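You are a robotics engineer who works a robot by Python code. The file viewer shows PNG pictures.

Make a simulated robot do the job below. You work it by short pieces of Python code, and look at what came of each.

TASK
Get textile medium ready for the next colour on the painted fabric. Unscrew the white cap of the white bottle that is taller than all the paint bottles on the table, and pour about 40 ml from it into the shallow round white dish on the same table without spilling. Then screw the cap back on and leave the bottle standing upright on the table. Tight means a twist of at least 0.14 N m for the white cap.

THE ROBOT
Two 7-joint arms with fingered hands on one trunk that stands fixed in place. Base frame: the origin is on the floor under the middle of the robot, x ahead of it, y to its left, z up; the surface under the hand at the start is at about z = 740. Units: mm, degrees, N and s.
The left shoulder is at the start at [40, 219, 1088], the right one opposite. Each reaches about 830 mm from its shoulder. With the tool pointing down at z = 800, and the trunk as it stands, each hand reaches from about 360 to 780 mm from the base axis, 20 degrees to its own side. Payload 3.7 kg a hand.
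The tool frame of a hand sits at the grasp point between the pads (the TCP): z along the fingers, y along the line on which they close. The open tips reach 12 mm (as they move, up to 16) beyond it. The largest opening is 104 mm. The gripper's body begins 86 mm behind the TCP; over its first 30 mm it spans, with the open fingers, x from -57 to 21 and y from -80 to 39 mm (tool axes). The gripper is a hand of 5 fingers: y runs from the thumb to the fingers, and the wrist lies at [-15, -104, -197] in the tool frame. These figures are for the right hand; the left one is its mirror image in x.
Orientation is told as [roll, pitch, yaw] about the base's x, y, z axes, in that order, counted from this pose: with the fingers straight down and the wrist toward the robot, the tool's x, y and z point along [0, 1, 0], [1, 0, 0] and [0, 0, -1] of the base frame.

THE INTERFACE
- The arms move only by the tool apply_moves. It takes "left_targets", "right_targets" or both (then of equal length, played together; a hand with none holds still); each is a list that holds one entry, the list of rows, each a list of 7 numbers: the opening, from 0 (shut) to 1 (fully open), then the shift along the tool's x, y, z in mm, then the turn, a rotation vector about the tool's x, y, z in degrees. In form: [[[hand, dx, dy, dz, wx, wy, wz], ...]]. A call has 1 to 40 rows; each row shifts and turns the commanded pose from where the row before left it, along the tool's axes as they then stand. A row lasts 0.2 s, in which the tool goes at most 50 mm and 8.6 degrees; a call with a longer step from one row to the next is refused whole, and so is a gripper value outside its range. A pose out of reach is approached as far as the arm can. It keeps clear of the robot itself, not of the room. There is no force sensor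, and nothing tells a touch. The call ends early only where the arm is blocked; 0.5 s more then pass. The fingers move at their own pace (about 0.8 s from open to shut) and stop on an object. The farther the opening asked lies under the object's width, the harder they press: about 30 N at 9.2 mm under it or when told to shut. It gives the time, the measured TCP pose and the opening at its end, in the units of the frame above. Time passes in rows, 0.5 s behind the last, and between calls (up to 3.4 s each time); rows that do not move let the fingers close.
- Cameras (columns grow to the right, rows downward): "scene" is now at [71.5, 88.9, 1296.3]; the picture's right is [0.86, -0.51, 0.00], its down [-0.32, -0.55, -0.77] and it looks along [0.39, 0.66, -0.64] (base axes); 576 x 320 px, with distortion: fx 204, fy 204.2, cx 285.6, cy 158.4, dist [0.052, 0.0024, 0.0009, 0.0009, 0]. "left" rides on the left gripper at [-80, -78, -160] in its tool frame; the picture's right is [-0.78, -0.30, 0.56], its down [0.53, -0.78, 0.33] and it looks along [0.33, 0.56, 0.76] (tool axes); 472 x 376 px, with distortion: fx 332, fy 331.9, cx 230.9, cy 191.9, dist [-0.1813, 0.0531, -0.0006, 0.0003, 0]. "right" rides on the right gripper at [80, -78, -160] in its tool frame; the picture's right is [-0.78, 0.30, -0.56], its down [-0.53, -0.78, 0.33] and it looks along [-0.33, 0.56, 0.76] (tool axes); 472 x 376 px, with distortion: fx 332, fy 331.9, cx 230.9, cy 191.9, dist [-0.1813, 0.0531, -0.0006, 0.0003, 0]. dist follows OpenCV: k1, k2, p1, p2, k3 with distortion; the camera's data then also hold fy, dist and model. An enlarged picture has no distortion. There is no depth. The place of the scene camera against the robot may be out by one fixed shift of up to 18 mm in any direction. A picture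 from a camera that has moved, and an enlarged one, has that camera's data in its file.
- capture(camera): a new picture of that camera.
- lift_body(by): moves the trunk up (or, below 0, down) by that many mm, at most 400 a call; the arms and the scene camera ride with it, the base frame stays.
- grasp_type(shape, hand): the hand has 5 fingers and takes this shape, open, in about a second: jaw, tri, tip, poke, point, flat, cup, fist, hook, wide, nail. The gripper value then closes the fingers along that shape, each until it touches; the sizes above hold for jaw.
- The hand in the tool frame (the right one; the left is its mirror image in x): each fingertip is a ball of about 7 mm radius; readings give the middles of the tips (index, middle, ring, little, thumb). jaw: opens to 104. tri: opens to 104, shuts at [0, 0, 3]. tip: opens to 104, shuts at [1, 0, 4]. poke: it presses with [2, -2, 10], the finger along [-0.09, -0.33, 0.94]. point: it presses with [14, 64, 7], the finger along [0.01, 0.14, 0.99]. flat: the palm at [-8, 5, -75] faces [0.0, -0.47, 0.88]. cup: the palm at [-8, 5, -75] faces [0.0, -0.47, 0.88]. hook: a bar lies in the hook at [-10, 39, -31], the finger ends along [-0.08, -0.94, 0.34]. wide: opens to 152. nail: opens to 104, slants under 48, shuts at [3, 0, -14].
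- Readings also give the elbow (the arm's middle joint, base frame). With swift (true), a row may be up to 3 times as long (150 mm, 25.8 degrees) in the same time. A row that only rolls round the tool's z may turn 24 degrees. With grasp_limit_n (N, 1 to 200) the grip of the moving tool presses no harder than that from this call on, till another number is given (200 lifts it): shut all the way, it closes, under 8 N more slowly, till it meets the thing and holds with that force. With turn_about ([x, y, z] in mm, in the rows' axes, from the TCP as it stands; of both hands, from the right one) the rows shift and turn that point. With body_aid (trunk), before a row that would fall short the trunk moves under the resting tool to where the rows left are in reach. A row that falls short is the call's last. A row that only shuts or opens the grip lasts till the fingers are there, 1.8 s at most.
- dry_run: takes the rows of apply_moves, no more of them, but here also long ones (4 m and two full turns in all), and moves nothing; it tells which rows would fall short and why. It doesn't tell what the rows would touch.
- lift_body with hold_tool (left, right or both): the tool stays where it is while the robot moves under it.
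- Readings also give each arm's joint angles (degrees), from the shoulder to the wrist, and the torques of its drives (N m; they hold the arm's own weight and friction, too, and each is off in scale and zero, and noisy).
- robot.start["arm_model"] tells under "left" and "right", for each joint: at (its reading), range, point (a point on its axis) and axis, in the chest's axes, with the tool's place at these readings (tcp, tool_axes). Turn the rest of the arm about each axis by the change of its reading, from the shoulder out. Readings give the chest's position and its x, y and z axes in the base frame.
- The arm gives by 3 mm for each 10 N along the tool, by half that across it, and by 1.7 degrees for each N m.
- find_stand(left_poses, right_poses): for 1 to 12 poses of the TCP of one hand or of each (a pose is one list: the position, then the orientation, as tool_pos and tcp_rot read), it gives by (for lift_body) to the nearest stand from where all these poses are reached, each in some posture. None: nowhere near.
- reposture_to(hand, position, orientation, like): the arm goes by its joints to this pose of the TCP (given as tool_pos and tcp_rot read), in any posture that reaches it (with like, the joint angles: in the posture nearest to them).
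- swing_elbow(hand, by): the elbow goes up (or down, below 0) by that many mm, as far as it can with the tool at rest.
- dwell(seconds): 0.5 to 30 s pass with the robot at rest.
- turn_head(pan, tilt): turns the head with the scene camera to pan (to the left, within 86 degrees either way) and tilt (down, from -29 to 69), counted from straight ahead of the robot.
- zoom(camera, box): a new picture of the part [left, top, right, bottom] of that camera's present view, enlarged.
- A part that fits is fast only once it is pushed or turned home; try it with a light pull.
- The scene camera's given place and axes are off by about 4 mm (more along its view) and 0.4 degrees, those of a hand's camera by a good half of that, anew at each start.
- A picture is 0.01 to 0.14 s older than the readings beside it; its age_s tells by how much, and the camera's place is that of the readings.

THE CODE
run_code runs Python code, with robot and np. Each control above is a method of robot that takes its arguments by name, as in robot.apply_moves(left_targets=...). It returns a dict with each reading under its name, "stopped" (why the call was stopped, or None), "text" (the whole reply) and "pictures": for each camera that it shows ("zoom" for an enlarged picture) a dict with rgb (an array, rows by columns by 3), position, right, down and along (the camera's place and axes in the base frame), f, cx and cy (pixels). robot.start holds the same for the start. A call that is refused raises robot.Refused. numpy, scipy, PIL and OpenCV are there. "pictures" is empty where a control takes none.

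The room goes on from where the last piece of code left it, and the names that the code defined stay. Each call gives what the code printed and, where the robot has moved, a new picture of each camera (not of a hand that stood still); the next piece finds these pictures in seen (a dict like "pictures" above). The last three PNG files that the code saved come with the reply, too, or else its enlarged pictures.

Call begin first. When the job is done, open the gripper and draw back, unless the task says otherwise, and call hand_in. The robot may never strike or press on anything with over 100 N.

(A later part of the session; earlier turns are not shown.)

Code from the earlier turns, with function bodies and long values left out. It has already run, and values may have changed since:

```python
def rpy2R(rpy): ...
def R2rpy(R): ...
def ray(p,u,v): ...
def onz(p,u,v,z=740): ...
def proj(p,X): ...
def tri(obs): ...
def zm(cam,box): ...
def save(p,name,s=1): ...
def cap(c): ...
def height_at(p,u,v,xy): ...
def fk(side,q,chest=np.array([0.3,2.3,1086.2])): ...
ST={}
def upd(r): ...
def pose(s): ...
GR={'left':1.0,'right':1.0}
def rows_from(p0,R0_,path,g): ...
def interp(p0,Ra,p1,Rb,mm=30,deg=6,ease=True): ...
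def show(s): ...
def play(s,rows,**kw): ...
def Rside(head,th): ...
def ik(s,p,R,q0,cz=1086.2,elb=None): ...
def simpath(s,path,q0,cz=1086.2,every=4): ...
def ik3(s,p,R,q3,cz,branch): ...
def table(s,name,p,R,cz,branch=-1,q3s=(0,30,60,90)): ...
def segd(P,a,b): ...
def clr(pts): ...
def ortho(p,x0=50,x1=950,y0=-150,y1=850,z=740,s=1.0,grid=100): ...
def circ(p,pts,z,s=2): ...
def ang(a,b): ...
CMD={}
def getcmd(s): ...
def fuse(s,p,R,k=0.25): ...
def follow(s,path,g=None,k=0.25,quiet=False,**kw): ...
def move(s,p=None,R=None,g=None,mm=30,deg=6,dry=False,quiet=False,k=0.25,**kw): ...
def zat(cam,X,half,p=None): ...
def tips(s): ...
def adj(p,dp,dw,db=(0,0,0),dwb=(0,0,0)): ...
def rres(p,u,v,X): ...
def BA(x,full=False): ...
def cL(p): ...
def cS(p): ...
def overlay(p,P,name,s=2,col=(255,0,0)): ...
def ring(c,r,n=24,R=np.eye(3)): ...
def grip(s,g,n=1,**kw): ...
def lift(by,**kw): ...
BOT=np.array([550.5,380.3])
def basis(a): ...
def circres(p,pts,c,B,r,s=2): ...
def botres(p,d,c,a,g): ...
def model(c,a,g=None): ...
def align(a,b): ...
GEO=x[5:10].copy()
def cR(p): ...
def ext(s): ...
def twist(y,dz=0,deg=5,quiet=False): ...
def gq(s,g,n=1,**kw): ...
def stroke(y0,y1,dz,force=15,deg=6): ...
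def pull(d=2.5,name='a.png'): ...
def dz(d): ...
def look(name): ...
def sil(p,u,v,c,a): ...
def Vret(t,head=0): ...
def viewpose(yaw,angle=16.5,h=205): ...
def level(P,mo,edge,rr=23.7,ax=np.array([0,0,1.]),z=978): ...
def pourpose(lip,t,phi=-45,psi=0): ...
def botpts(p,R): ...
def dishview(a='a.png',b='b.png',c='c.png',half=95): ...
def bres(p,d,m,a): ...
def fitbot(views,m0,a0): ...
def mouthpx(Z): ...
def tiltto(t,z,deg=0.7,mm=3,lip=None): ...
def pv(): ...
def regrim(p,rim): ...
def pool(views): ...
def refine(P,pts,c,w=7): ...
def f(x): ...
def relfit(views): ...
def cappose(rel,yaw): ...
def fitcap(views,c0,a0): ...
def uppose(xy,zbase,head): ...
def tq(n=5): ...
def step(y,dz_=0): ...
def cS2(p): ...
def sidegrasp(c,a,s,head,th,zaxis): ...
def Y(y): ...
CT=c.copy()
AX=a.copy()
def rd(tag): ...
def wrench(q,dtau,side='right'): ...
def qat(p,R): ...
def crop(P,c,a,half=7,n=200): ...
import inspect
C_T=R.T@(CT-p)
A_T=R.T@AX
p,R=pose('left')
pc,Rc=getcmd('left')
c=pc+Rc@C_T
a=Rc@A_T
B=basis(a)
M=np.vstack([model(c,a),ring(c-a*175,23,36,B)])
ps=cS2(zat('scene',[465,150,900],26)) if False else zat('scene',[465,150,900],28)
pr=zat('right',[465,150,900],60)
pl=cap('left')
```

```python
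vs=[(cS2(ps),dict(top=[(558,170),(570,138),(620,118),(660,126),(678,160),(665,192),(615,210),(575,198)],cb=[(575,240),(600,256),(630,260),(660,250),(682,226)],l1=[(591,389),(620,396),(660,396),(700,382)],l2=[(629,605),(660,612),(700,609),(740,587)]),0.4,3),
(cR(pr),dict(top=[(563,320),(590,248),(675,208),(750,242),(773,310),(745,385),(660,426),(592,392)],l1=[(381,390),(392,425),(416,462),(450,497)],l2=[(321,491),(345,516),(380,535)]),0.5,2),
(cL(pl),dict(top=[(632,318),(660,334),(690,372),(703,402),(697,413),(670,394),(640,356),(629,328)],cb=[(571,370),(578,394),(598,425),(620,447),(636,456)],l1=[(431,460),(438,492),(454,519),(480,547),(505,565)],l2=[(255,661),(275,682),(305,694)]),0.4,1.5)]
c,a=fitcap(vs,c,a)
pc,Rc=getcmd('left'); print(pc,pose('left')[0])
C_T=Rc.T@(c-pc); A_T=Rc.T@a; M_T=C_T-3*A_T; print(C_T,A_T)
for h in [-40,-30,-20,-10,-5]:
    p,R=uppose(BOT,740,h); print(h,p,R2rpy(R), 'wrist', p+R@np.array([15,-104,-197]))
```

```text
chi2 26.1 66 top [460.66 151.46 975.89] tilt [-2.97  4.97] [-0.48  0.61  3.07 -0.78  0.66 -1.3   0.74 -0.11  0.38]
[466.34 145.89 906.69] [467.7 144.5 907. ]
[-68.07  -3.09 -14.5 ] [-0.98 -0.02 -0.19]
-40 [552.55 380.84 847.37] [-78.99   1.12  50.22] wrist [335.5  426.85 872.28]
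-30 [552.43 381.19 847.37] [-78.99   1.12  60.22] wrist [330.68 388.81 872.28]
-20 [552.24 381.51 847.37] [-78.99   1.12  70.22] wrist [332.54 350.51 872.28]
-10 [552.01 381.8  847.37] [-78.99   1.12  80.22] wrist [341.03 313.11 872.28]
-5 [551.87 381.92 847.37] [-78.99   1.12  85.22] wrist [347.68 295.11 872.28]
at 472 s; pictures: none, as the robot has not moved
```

```python
p0,R0=getcmd('left')
p1,R1=uppose(BOT,800,-10)
p2,R2=uppose(BOT,740,-10)
path=interp(p0,R0,p1,R1,12,2)+interp(p1,R1,p2,R2,10,2)
simpath('left',path,ST['left_joint angles'],cz=ST['chest position'][2],every=3)
print(robot.dry_run(left_targets=[rows_from(p0,R0,path,0.0)[:40]])['text'])
print([j['range'] for j in robot.start['arm_model']['left']['joints']] if 'joints' in robot.start['arm_model']['left'] else robot.start['arm_model']['left'])
```

```text
0 [-14.  21. -18. 121. -39. -27. 142.] err 0.0 elb [-13. 327. 884.] wr [251. 203. 916.]
3 [-13.  21. -16. 120. -38. -29. 143.] err 0.0 elb [-10. 331. 884.] wr [258. 217. 919.]
6 [-12.  22. -13. 119. -37. -32. 143.] err 0.0 elb [ -4. 334. 885.] wr [268. 233. 921.]
9 [-11.  22. -10. 118. -37. -34. 143.] err 0.0 elb [  3. 338. 885.] wr [280. 249. 924.]
12 [ -9.  23.  -8. 115. -36. -36. 143.] err 0.0 elb [ 13. 340. 885.] wr [293. 264. 926.]
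15 [ -7.  23.  -6. 113. -36. -38. 143.] err 0.0 elb [ 24. 343. 885.] wr [308. 280. 929.]
18 [ -4.  23.  -4. 110. -36. -40. 143.] err 0.0 elb [ 37. 345. 886.] wr [323. 296. 931.]
21 [ -2.  24.  -2. 106. -36. -42. 143.] err 0.0 elb [ 51. 346. 887.] wr [339. 311. 932.]
24 [ -2.  23.  -2. 104. -38. -40. 145.] err 0.0 elb [ 51. 341. 885.] wr [341. 313. 922.]
27 [ -2.  20.  -1.  99. -44. -35. 149.] err 0.0 elb [ 48. 326. 879.] wr [341. 313. 892.]
30 [ -2.  18.   0.  96. -49. -32. 152.] err 0.0 elb [ 47. 315. 875.] wr [341. 313. 872.]
every row is in reach
left fingertips at the last pose, as now bent (base frame): [[561.0, 406.0, 852.0], [558.0, 408.0, 835.0], [552.0, 408.0, 820.0], [534.0, 406.0, 807.0], [549.0, 354.0, 846.0]]
{'at': [0.36, 89.56, 47.24, 124.36, 95.69, -98.96, 34.45], 'range': [[-66.0, 170.0], [-23.0, 147.0], [-147.0, 147.0], [2.0, 144.0], [-164.0, 164.0], [-115.0, 115.0], [-172.0, 172.0]], 'point': [[39.1, 148.3, 0.9], [39.1, 216.9, 1.1], [39.1, 312.0, 0.5], [52.6, 534.1, 14.1], [112.3, 498.1, 79.8], [223.1, 386.5, 201.9], [256.2, 386.6, 158.0]], 'axis': [[0.0, -1.0, -0.0021], [1.0, 0.0, 0.0071], [-0.0001, -1.0, 0.0056], [0.739, -0.0038, -0.6737], [-0.5562, 0.5609, -0.6132], [-0.4517, -0.8234, -0.3436], [-0.6025, -0.0025, 0.7981]], 'slides': [False, False, False, False, False, False, False], 'tcp': [327.7, 372.1, 4.7], 'tool_axes': [[0.0002, 1.0, 0.0033], [1.0, -0.0002, 0.0008], [0.0008, 0.0033, -1.0]]}
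at 472 s; pictures: scene
```

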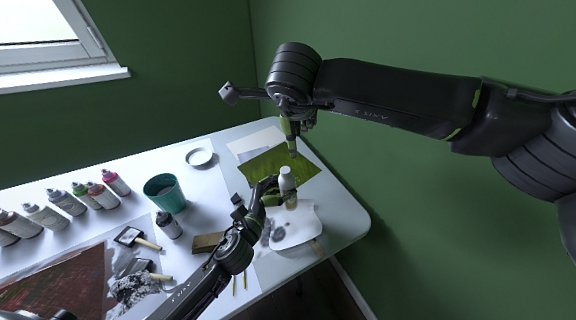

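```python
move('left',p1,R1,mm=14,deg=2.2)
p2,R2=uppose(BOT,770,-10)
move('left',p2,R2,mm=10)
upd(robot.turn_head(pan=30,tilt=43))
ps=zat('scene',[550,380,820],42); save(ps,'s.png',2)
pl=cap('left'); save(pl,'l.png',2)
pr=cap('right'); save(pr,'r.png',2)
```

```text
!! off [-0.41 -1.6   0.53] [-33.07 -80.12 -40.74]
left t 476.5 pos [551.6, 380.2, 907.9] rot [-78.8, 1.0, 80.1] w 33.4 q [-1.6, 24.4, -2.5, 106.9, -35.7, -42.8, 143.5] elb [50.5, 349.9, 889.6] tau [7.31, 7.86, 4.29, 10.22, -0.82, 0.91, -0.04] chest 1177.4
!! off [-13.61  25.7   25.33] [0.21 0.1  0.11]
left t 480.3 pos [538.4, 407.5, 902.7] rot [5.1, 3.0, 31.9] w 33.4 q [44.6, 53.0, -37.8, 94.8, 33.9, -88.4, 53.3] elb [190.6, 464.5, 1047.5] tau [12.47, 9.72, 7.74, 4.3, -0.69, 0.51, -0.06] chest 1178.0
at 481 s; pictures: scene, left, s.png, l.png, r.png
```

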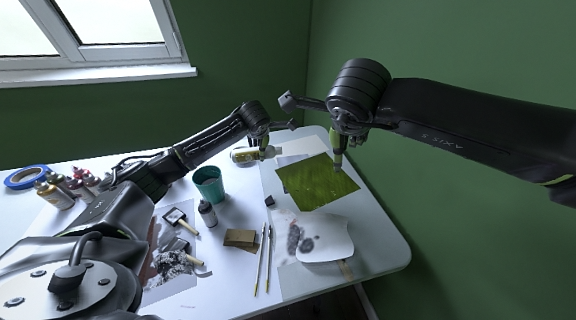

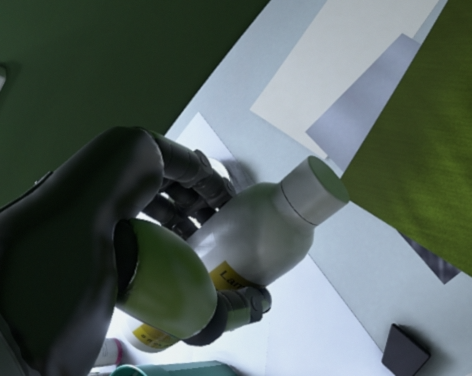

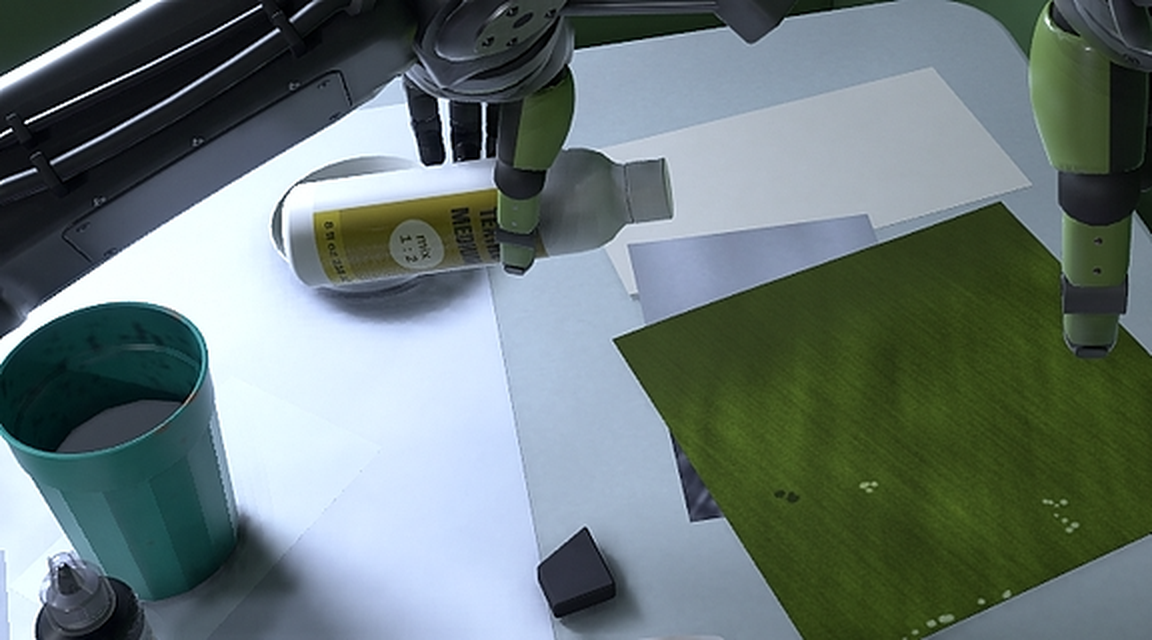

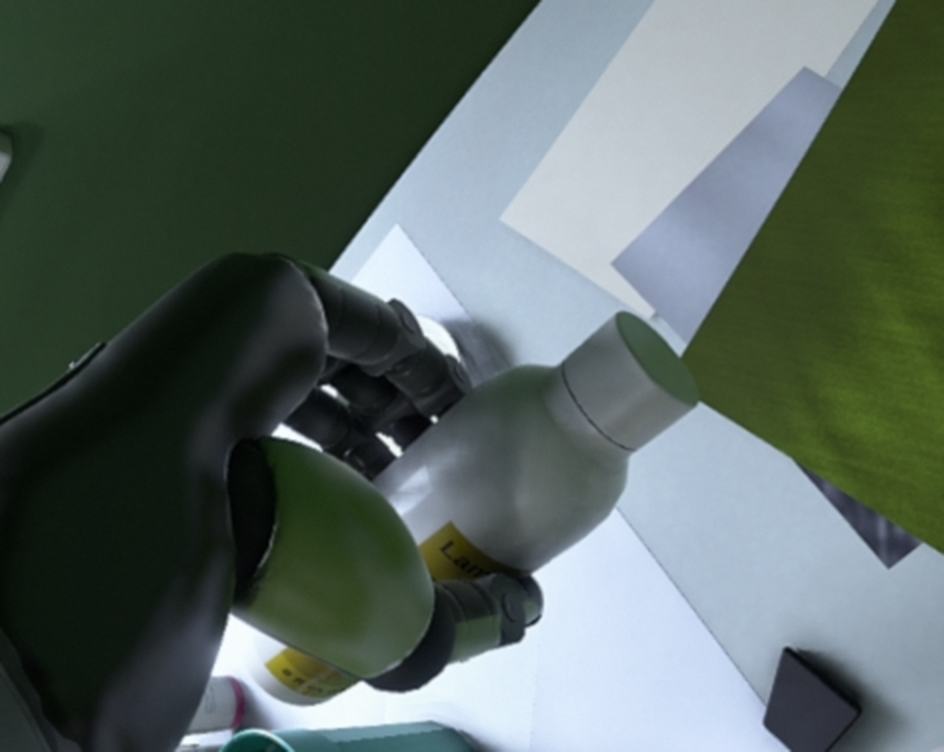

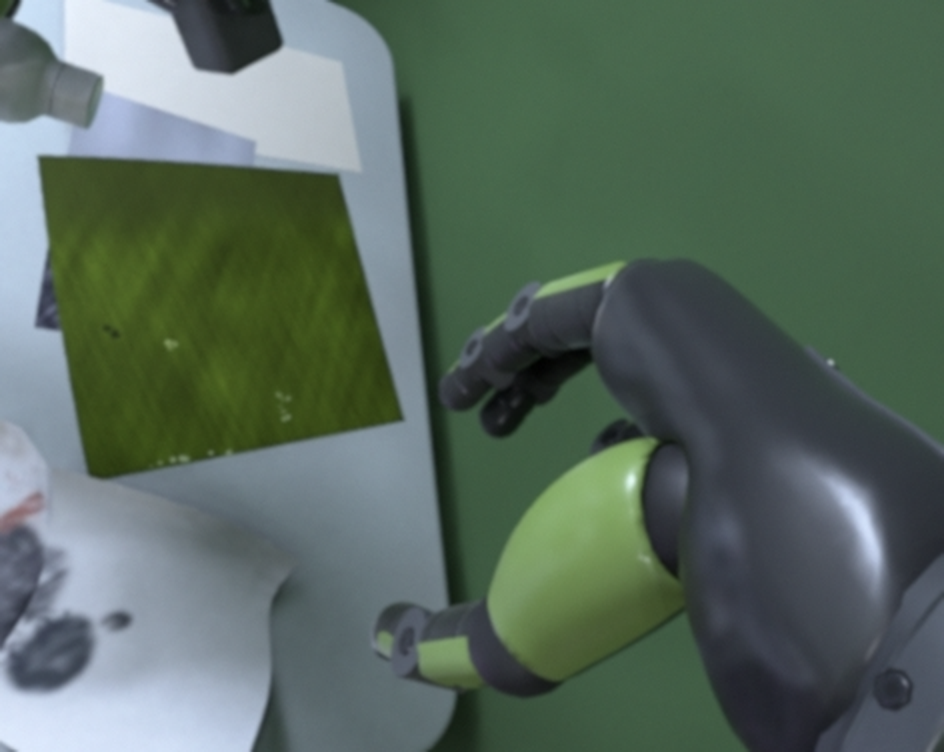

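```python
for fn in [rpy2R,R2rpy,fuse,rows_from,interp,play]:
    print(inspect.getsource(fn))
import types, builtins
used=set()
for k_,v_ in list(globals().items()):
    if isinstance(v_,types.FunctionType):
        import dis
        def gl(co):
            s_={i.argval for i in dis.get_instructions(co) if i.opname=='LOAD_GLOBAL'}
            for c_ in co.co_consts:
                if isinstance(c_,types.CodeType): s_|=gl(c_)
            return s_
        g_=gl(v_.__code__)&{'p','R','c','a','B','M','ps','pr','pl','vs','pc','Rc','p0','R0','R1','R2','p1','p2','path','f','h','e'}
        if g_: print(k_,g_)
```

```text
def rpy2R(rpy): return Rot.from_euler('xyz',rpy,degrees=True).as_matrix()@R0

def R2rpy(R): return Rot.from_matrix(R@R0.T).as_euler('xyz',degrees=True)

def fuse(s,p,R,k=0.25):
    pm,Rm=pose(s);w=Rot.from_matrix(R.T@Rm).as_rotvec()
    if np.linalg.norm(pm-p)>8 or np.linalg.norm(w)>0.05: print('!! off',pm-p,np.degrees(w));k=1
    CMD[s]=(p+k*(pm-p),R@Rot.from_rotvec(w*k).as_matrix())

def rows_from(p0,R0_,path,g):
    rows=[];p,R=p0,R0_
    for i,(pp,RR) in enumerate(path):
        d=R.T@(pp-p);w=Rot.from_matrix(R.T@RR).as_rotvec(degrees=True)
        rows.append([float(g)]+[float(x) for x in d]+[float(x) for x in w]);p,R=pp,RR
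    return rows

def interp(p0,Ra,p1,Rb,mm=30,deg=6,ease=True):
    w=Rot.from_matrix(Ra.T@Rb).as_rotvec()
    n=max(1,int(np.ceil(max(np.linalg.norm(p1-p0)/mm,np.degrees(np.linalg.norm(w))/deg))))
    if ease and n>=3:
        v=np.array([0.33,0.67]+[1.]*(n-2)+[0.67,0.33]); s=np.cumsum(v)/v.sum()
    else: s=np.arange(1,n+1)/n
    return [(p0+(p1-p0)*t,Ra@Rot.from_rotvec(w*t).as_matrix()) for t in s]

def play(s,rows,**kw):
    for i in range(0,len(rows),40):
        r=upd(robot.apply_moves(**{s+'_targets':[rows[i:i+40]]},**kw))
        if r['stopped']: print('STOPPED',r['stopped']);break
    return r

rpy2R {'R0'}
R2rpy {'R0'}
at 481 s; pictures: none, as the robot has not moved
```

```python
R0=np.array([[0,1,0],[1,0,0],[0,0,-1.]]).T
CMD['left']=pose('left')
print(pose('left')); print(getcmd('right'),pose('right'))
pa_,Ra_=getcmd('left')
pb_,Rb_=uppose(BOT,815,-10)
print(pb_,R2rpy(Rb_))
path=interp(pa_,Ra_,pb_,Rb_,12,4)
simpath('left',path,ST['left_joint angles'],cz=ST['chest position'][2],every=3)
for pp,RR in path[::3]: print('base',(pp+RR@(C_T-177*A_T)).round(0),'axis',(RR@A_T).round(2))
print(robot.dry_run(left_targets=[rows_from(pa_,Ra_,path,0.0)[:40]])['text'])
```

```text
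(array([538.4, 408. , 902.9]), array([[-0.52,  0.85, -0.09],
       [ 0.85,  0.53,  0.05],
       [ 0.09, -0.05, -1.  ]]))
(array([ 479.93,  134.93, 1059.72]), array([[-0.24,  0.97,  0.01],
       [ 0.97,  0.24, -0.09],
       [-0.09, -0.01, -1.  ]])) (array([ 479.8,  135. , 1058.8]), array([[-0.24,  0.97,  0.01],
       [ 0.97,  0.24, -0.09],
       [-0.09, -0.01, -1.  ]]))
[552.01 381.8  922.37] [-78.99   1.12  80.22]
0 [ 44.  53. -37.  94.  34. -87.  54.] err 0.0 elb [ 190.  465. 1046.] wr [ 457.  358. 1105.]
3 [ 38.  56. -33.  99.  33. -81.  64.] err 0.0 elb [ 168.  475. 1041.] wr [ 434.  365. 1098.]
6 [ 30.  58. -28. 103.  30. -74.  76.] err 0.0 elb [ 143.  483. 1035.] wr [ 410.  370. 1085.]
9 [ 22.  58. -23. 107.  24. -67.  88.] err 0.0 elb [ 121.  485. 1026.] wr [ 387.  370. 1068.]
12 [ 14.  56. -17. 110.  15. -62. 100.] err 0.0 elb [ 101.  480. 1008.] wr [ 369.  367. 1047.]
15 [  7.  51. -12. 111.   5. -58. 111.] err 0.0 elb [ 83. 464. 981.] wr [ 354.  359. 1023.]
18 [  2.  43.  -8. 112.  -7. -54. 120.] err 0.0 elb [ 68. 434. 947.] wr [344. 347. 998.]
21 [ -0.  33.  -4. 110. -19. -49. 129.] err 0.0 elb [ 59. 393. 914.] wr [340. 331. 972.]
24 [ -1.  24.  -1. 108. -31. -43. 138.] err 0.0 elb [ 55. 348. 889.] wr [340. 315. 950.]
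25 [ -1.  23.  -0. 108. -33. -43. 139.] err 0.0 elb [ 55. 342. 886.] wr [341. 313. 947.]
base [481. 498. 891.] axis [ 0.52 -0.84  0.13]
base [478. 488. 877.] axis [ 0.56 -0.78  0.28]
base [479. 475. 861.] axis [ 0.57 -0.69  0.44]
base [483. 460. 847.] axis [ 0.55 -0.59  0.6 ]
base [491. 445. 835.] axis [ 0.49 -0.47  0.73]
base [502. 428. 825.] axis [ 0.4  -0.35  0.85]
base [516. 412. 818.] axis [ 0.29 -0.23  0.93]
base [532. 395. 815.] axis [ 0.15 -0.11  0.98]
base [548. 382. 815.] axis [ 0.02 -0.01  1.  ]
every row is in reach
left fingertips at the last pose, as now bent (base frame): [[560.0, 406.0, 928.0], [557.0, 408.0, 911.0], [551.0, 409.0, 896.0], [534.0, 405.0, 884.0], [549.0, 354.0, 923.0]]
at 481 s; pictures: scene
```

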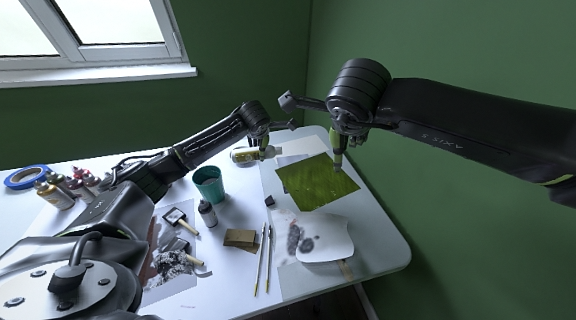

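```python
follow('left',path)
ps=zat('scene',[550,380,850],42); save(ps,'s.png',2)
pl=cap('left'); save(pl,'l.png',2)
save(cap('scene'),'a.png',2)
```

```text
left t 486.9 pos [551.3, 381.0, 922.9] rot [-78.8, 1.1, 80.1] w 33.4 q [-1.0, 28.4, -4.7, 109.4, -33.3, -46.9, 144.8] elb [55.4, 367.3, 897.5] tau [8.19, 7.72, 4.83, 9.59, -1.05, 0.87, -0.01] chest 1176.7
at 487 s; pictures: scene, left, s.png, l.png, a.png
```

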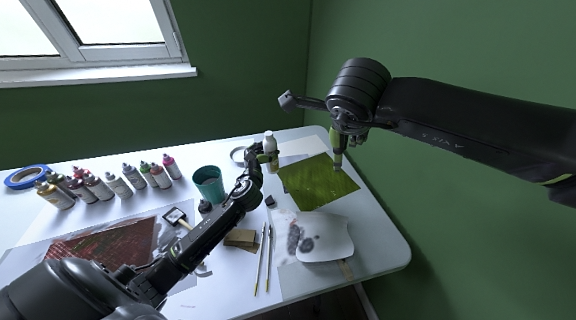

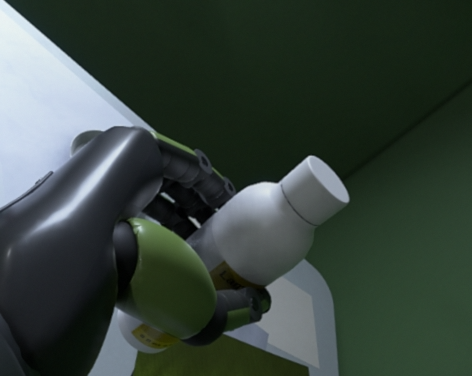

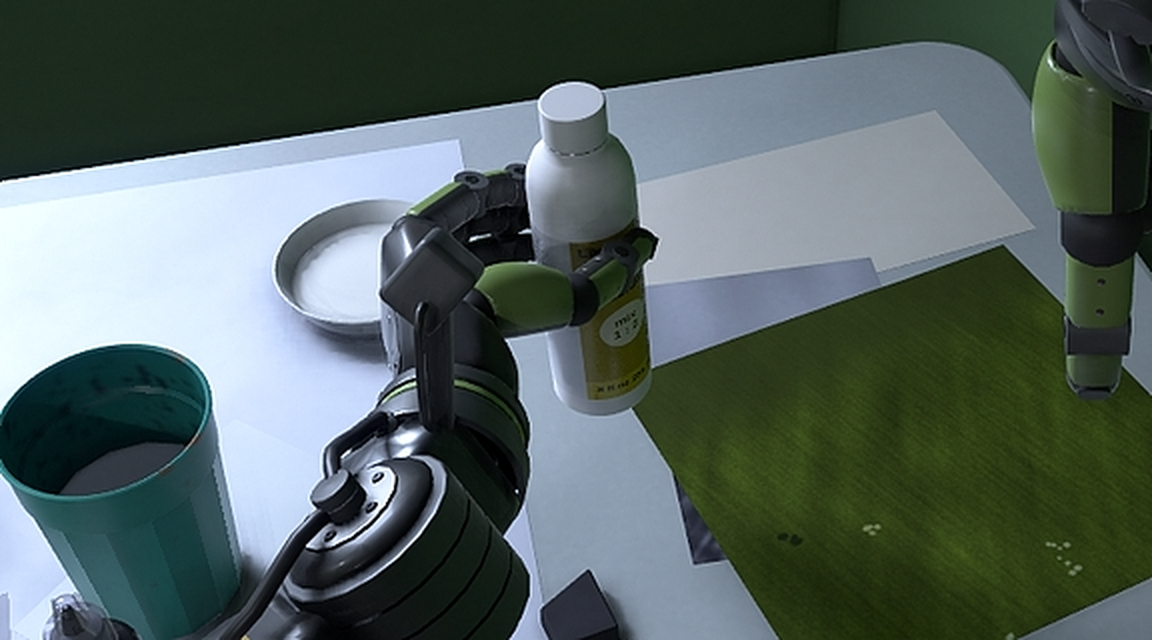

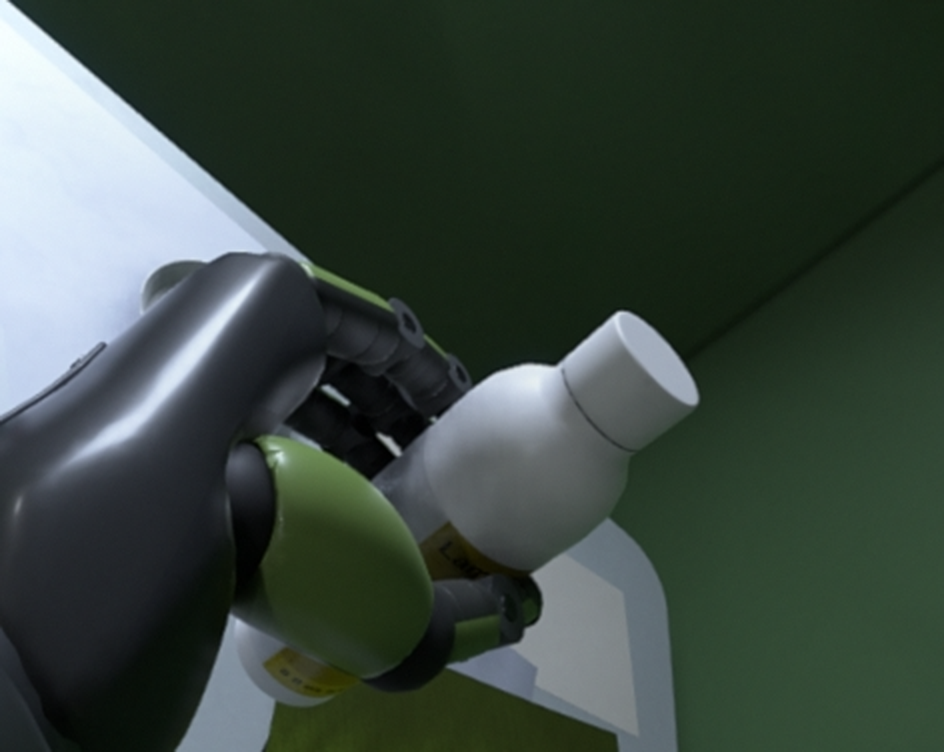

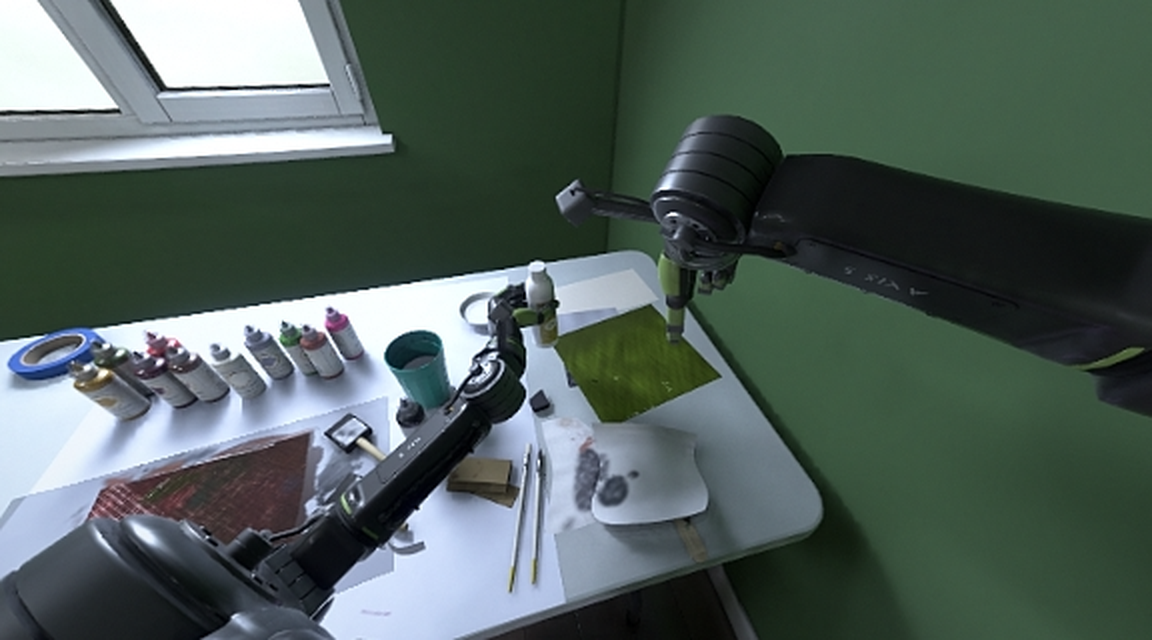

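```python
pc,Rc=getcmd('left')
vs=[(cS2(ps),dict(top=[(538,103),(548,88),(573,82),(597,88),(606,101),(597,115),(572,122),(548,117)],cb=[(545,144),(558,154),(576,156),(596,151),(608,139)],l1=[(569,243),(590,242),(610,237)],l2=[(589,400),(610,399),(635,391),(648,381)]),0.5,3),
(cL(pl),dict(top=[(624,312),(652,327),(684,365),(698,396),(691,406),(664,388),(633,350),(620,322)],cb=[(561,366),(568,390),(589,421),(613,444),(630,452)],l1=[(425,460),(433,492),(451,521),(478,548),(503,565)],l2=[(263,664),(283,685),(313,697)]),0.4,1.5)]
c,a=fitcap(vs,pc+Rc@C_T,Rc@A_T)
C_T=Rc.T@(c-pc); A_T=Rc.T@a; M_T=C_T-3*A_T; print(C_T,A_T)
pb_,Rb_=uppose(BOT,752,-10)
print(pb_,R2rpy(Rb_))
move('left',pb_,Rb_,mm=10,deg=1)
ps=zat('scene',[550,380,820],36); save(ps,'s.png',2)
pl=cap('left'); save(pl,'l.png',2)
```

```text
chi2 18.3 47 top [544.43 382.01 994.49] tilt [-2.06  1.62] [ 0.61 -0.06  1.56 -0.04 -0.15 -0.35]
[-69.21  -2.25 -21.02] [-0.97  0.   -0.23]
[555.31 381.9  856.81] [-76.64  -0.13  79.97]
left t 489.1 pos [554.3, 381.5, 856.3] rot [-76.3, 0.0, 80.1] w 33.4 q [-1.8, 23.9, -5.2, 99.1, -43.4, -39.2, 150.8] elb [50.0, 345.6, 887.5] tau [8.16, 7.21, 3.89, 10.4, -0.8, 0.51, -0.01] chest 1176.5
at 489 s; pictures: scene, left, s.png, l.png
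```

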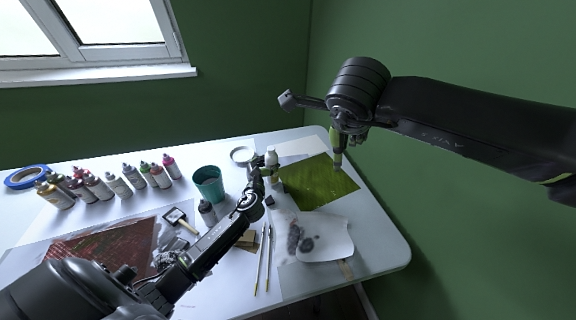

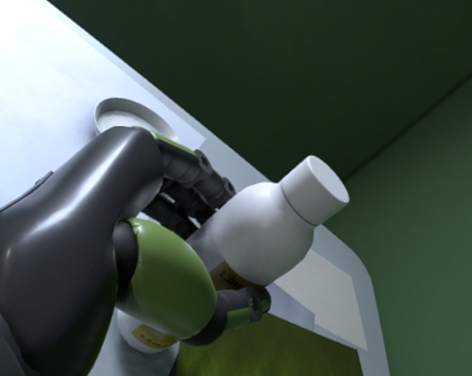

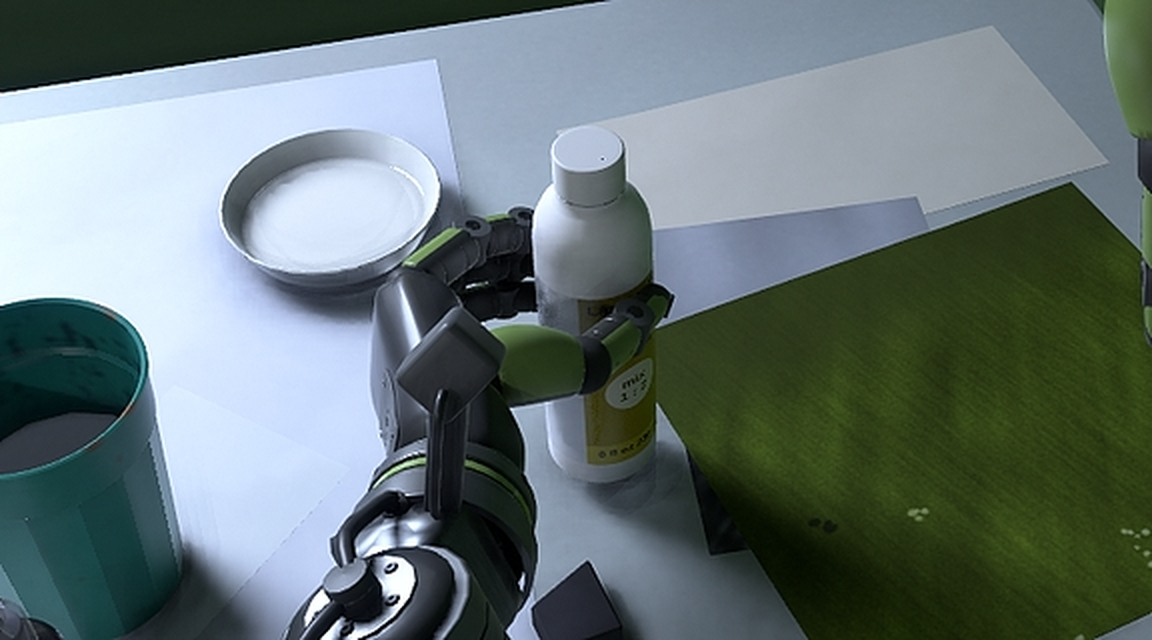

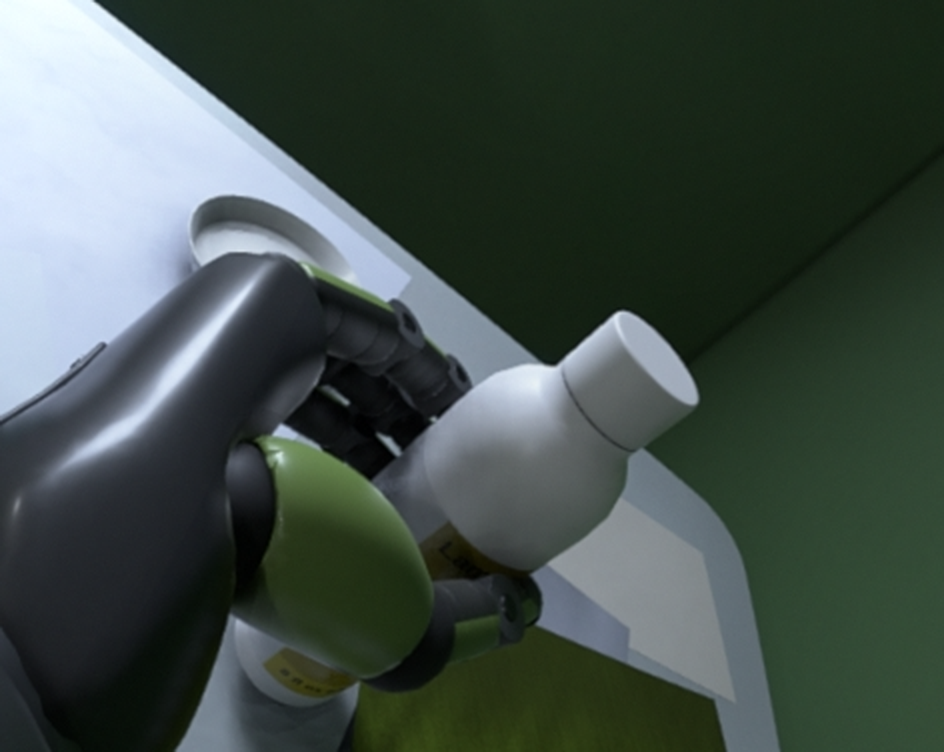

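```python
for zb in [747,744,742,740.5,739.2,738.0]:
    pb_,Rb_=uppose(BOT,zb,-10)
    move('left',pb_,Rb_,mm=3,quiet=True,k=0.0)
    print(zb,ST['left_tool_pos'],ST['left_tcp_rot'],ST['left_joint torques'],ST['left_grip_width'])
ps=zat('scene',[550,380,820],36); save(ps,'s.png',2)
pl=cap('left'); save(pl,'l.png',2)
```

```text
747 [552.7, 381.5, 851.7] [-76.7, -0.3, 80.1] [8.0, 6.68, 3.8, 10.24, -0.89, 0.73, 0.04] 33.4
744 [552.9, 382.2, 849.9] [-76.7, -0.3, 80.1] [8.39, 6.03, 3.26, 10.13, -0.83, 0.51, -0.1] 33.5
742 [555.4, 382.6, 848.5] [-76.7, -0.3, 80.1] [7.92, 6.59, 3.69, 10.55, -0.84, 0.68, -0.04] 33.5
740.5 [555.3, 383.7, 845.6] [-76.7, -0.3, 80.1] [8.1, 6.46, 3.47, 10.18, -0.87, 0.7, 0.0] 33.5
739.2 [554.4, 382.1, 846.1] [-76.8, -0.3, 80.1] [7.27, 6.53, 3.31, 9.09, -0.74, 0.47, -0.05] 33.5
738.0 [554.7, 381.6, 845.2] [-76.8, -0.4, 80.1] [6.27, 5.3, 2.39, 7.58, -0.46, 0.23, -0.13] 33.5
at 493 s; pictures: scene, left, s.png, l.png
```

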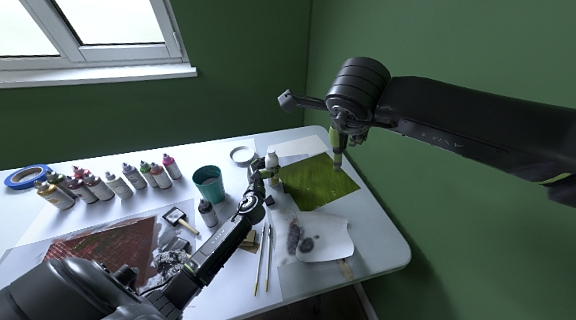

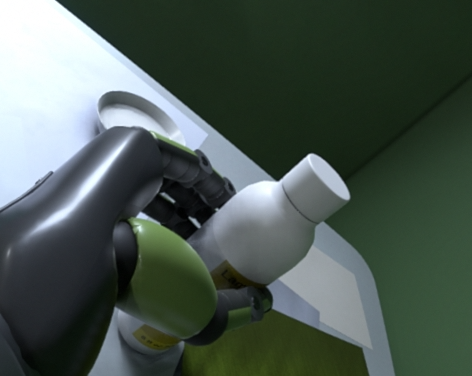

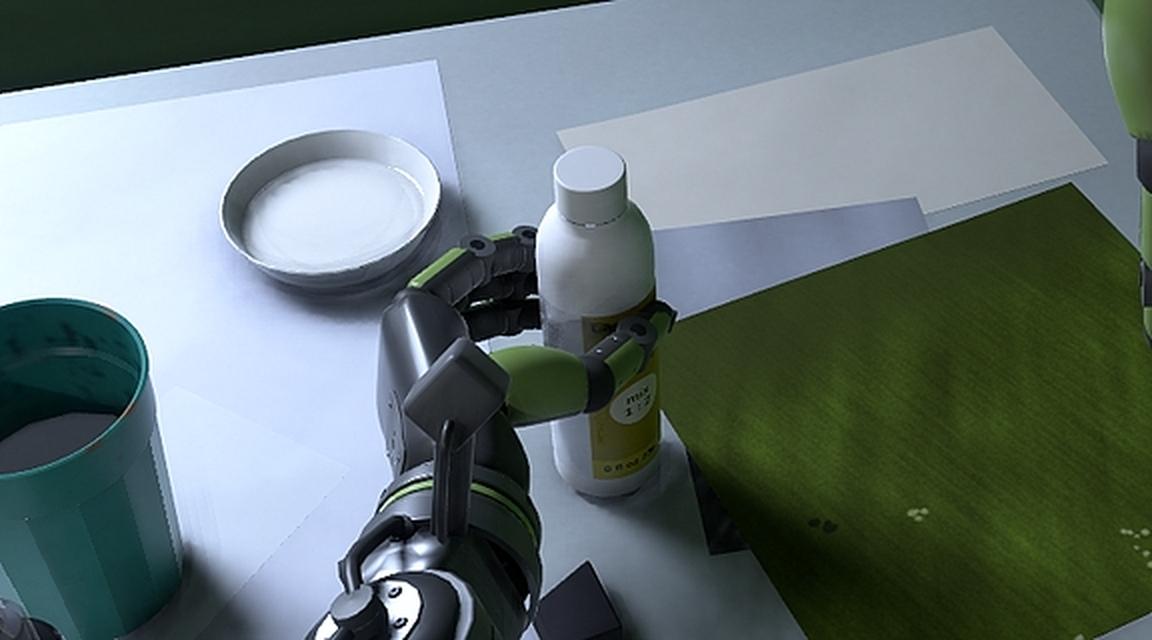

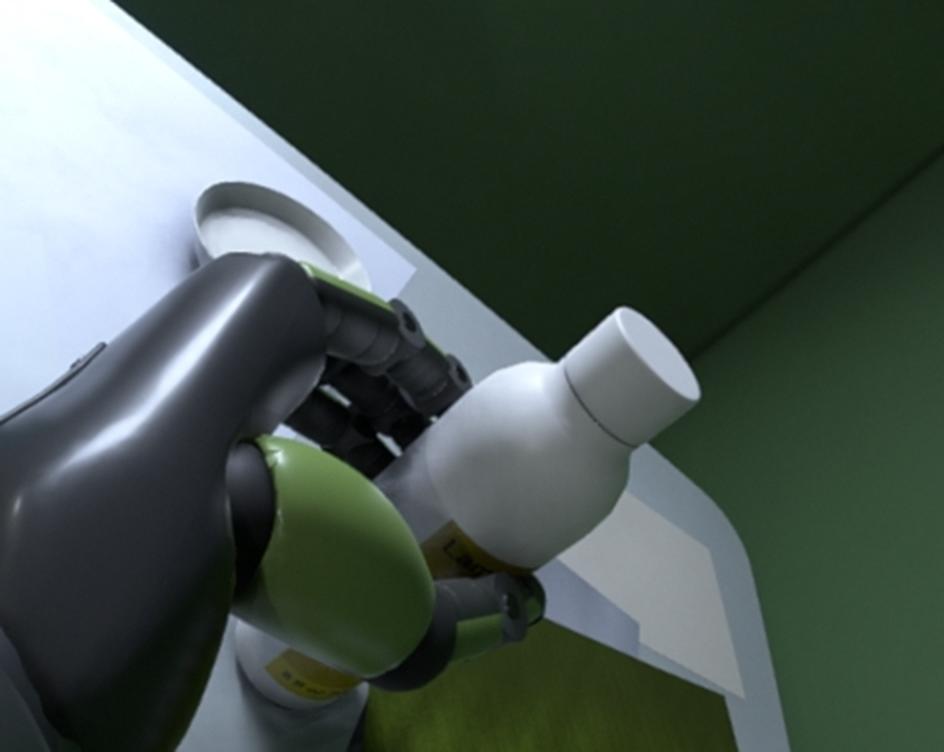

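```python
pb_,Rb_=uppose(BOT,738.8,-10)
move('left',pb_,Rb_,mm=3,quiet=True,k=0.0)
for g in [0.25,0.31,0.37,0.45,0.6,0.85]:
    gq('left',g,2); print(g,ST['left_grip_width'],ST['left_joint torques'])
print(ST['left_fingertips'])
ps=zat('scene',[550,380,820],36); save(ps,'s.png',2)
pl=cap('left'); save(pl,'l.png',2)
```

```text
0.25 33.9 [5.81, 6.09, 2.7, 7.29, -0.44, 0.23, -0.16]
0.31 36.8 [5.75, 6.69, 2.62, 7.58, -0.4, 0.21, -0.26]
0.37 40.5 [6.84, 5.67, 2.39, 8.94, -0.59, 0.49, -0.09]
0.45 47.6 [6.78, 6.11, 3.34, 9.26, -0.69, 0.44, -0.08]
0.6 61.1 [7.05, 6.83, 3.26, 9.57, -0.65, 0.46, -0.05]
0.85 87.6 [6.91, 6.27, 2.76, 9.68, -0.67, 0.42, -0.1]
[[-6.4, 50.8, 3.2], [11.0, 50.5, 4.2], [27.9, 51.9, 1.3], [41.5, 49.0, -15.1], [0.0, -51.9, 2.3]]
at 499 s; pictures: scene, left, s.png, l.png
```

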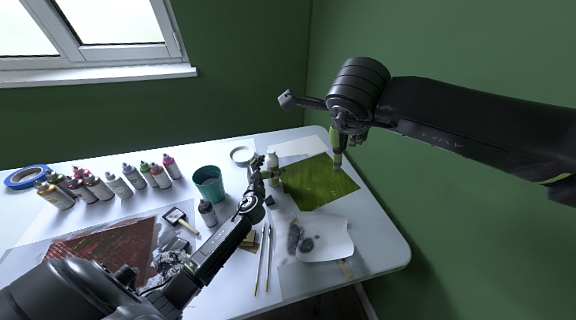

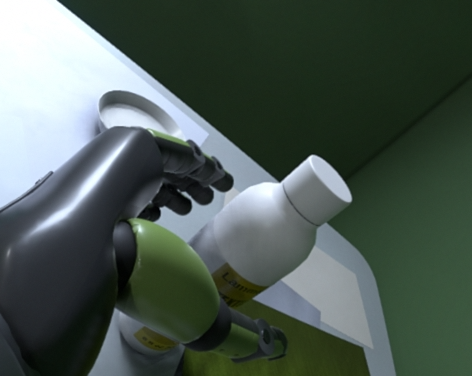

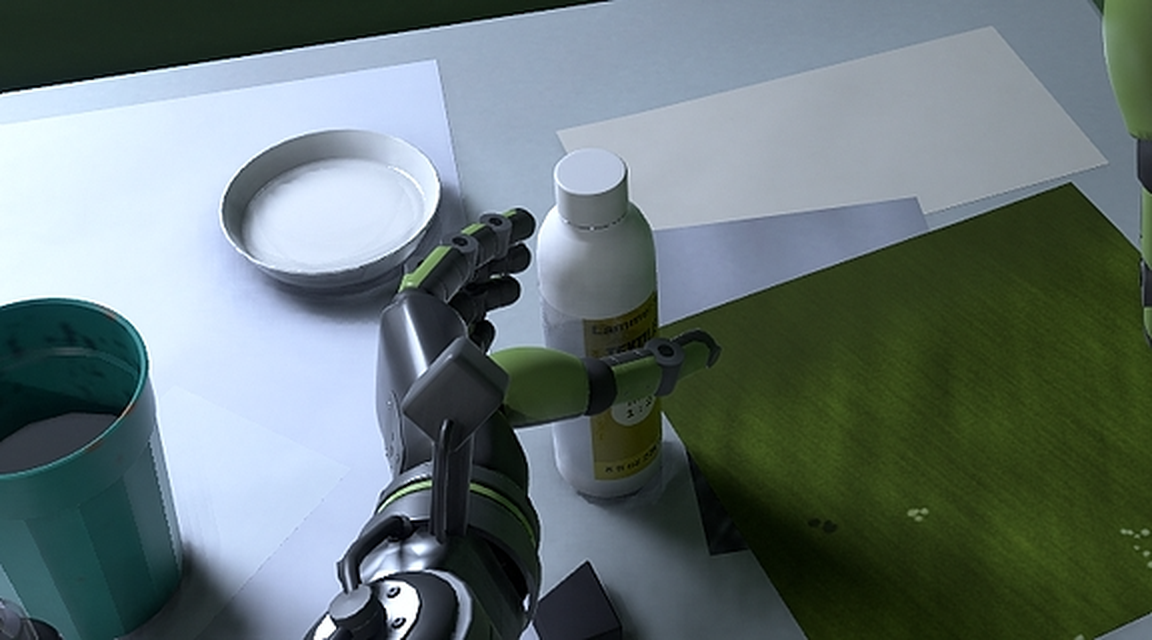

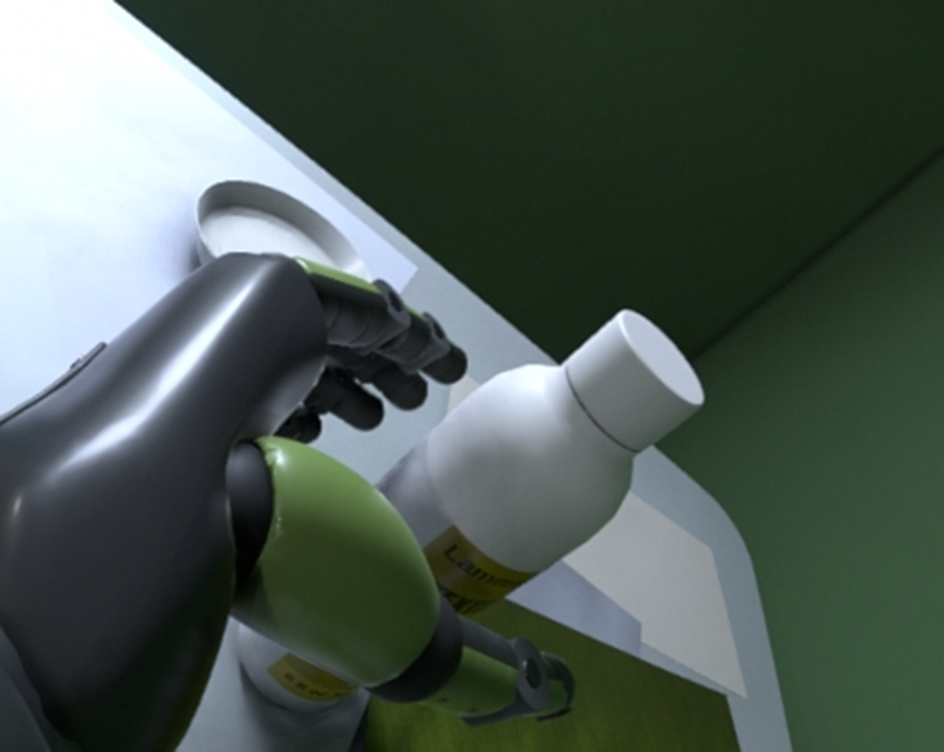

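```python
pa_,Ra_=getcmd('left')
hb=np.array([np.cos(np.radians(-10)),np.sin(np.radians(-10)),0])
pth=interp(pa_,Ra_,pa_-hb*25+[0,0,25],Ra_,8,2)+interp(pa_-hb*25+[0,0,25],Ra_,pa_-hb*35+[0,0,160],Ra_,20,2)
print(robot.dry_run(left_targets=[rows_from(pa_,Ra_,pth,GR['left'])])['text'])
follow('left',pth)
ps=zat('scene',[550,380,820],36); save(ps,'s.png',2)
pl=cap('left'); save(pl,'l.png',2)
save(cap('scene'),'a.png',2)
```

```text
every row is in reach
left fingertips at the last pose, as now bent (base frame): [[534.0, 437.0, 1009.0], [531.0, 438.0, 993.0], [524.0, 440.0, 977.0], [505.0, 441.0, 967.0], [514.0, 336.0, 1003.0]]
left t 502.3 pos [519.7, 388.9, 1004.1] rot [-76.7, -0.2, 80.1] w 87.6 q [-1.7, 35.4, 0.6, 124.9, -18.5, -60.4, 132.8] elb [54.3, 403.0, 916.9] tau [6.96, 8.87, 4.1, 7.83, -0.78, 0.72, -0.13] chest 1177.6
at 502 s; pictures: scene, left, s.png, l.png, a.png
```

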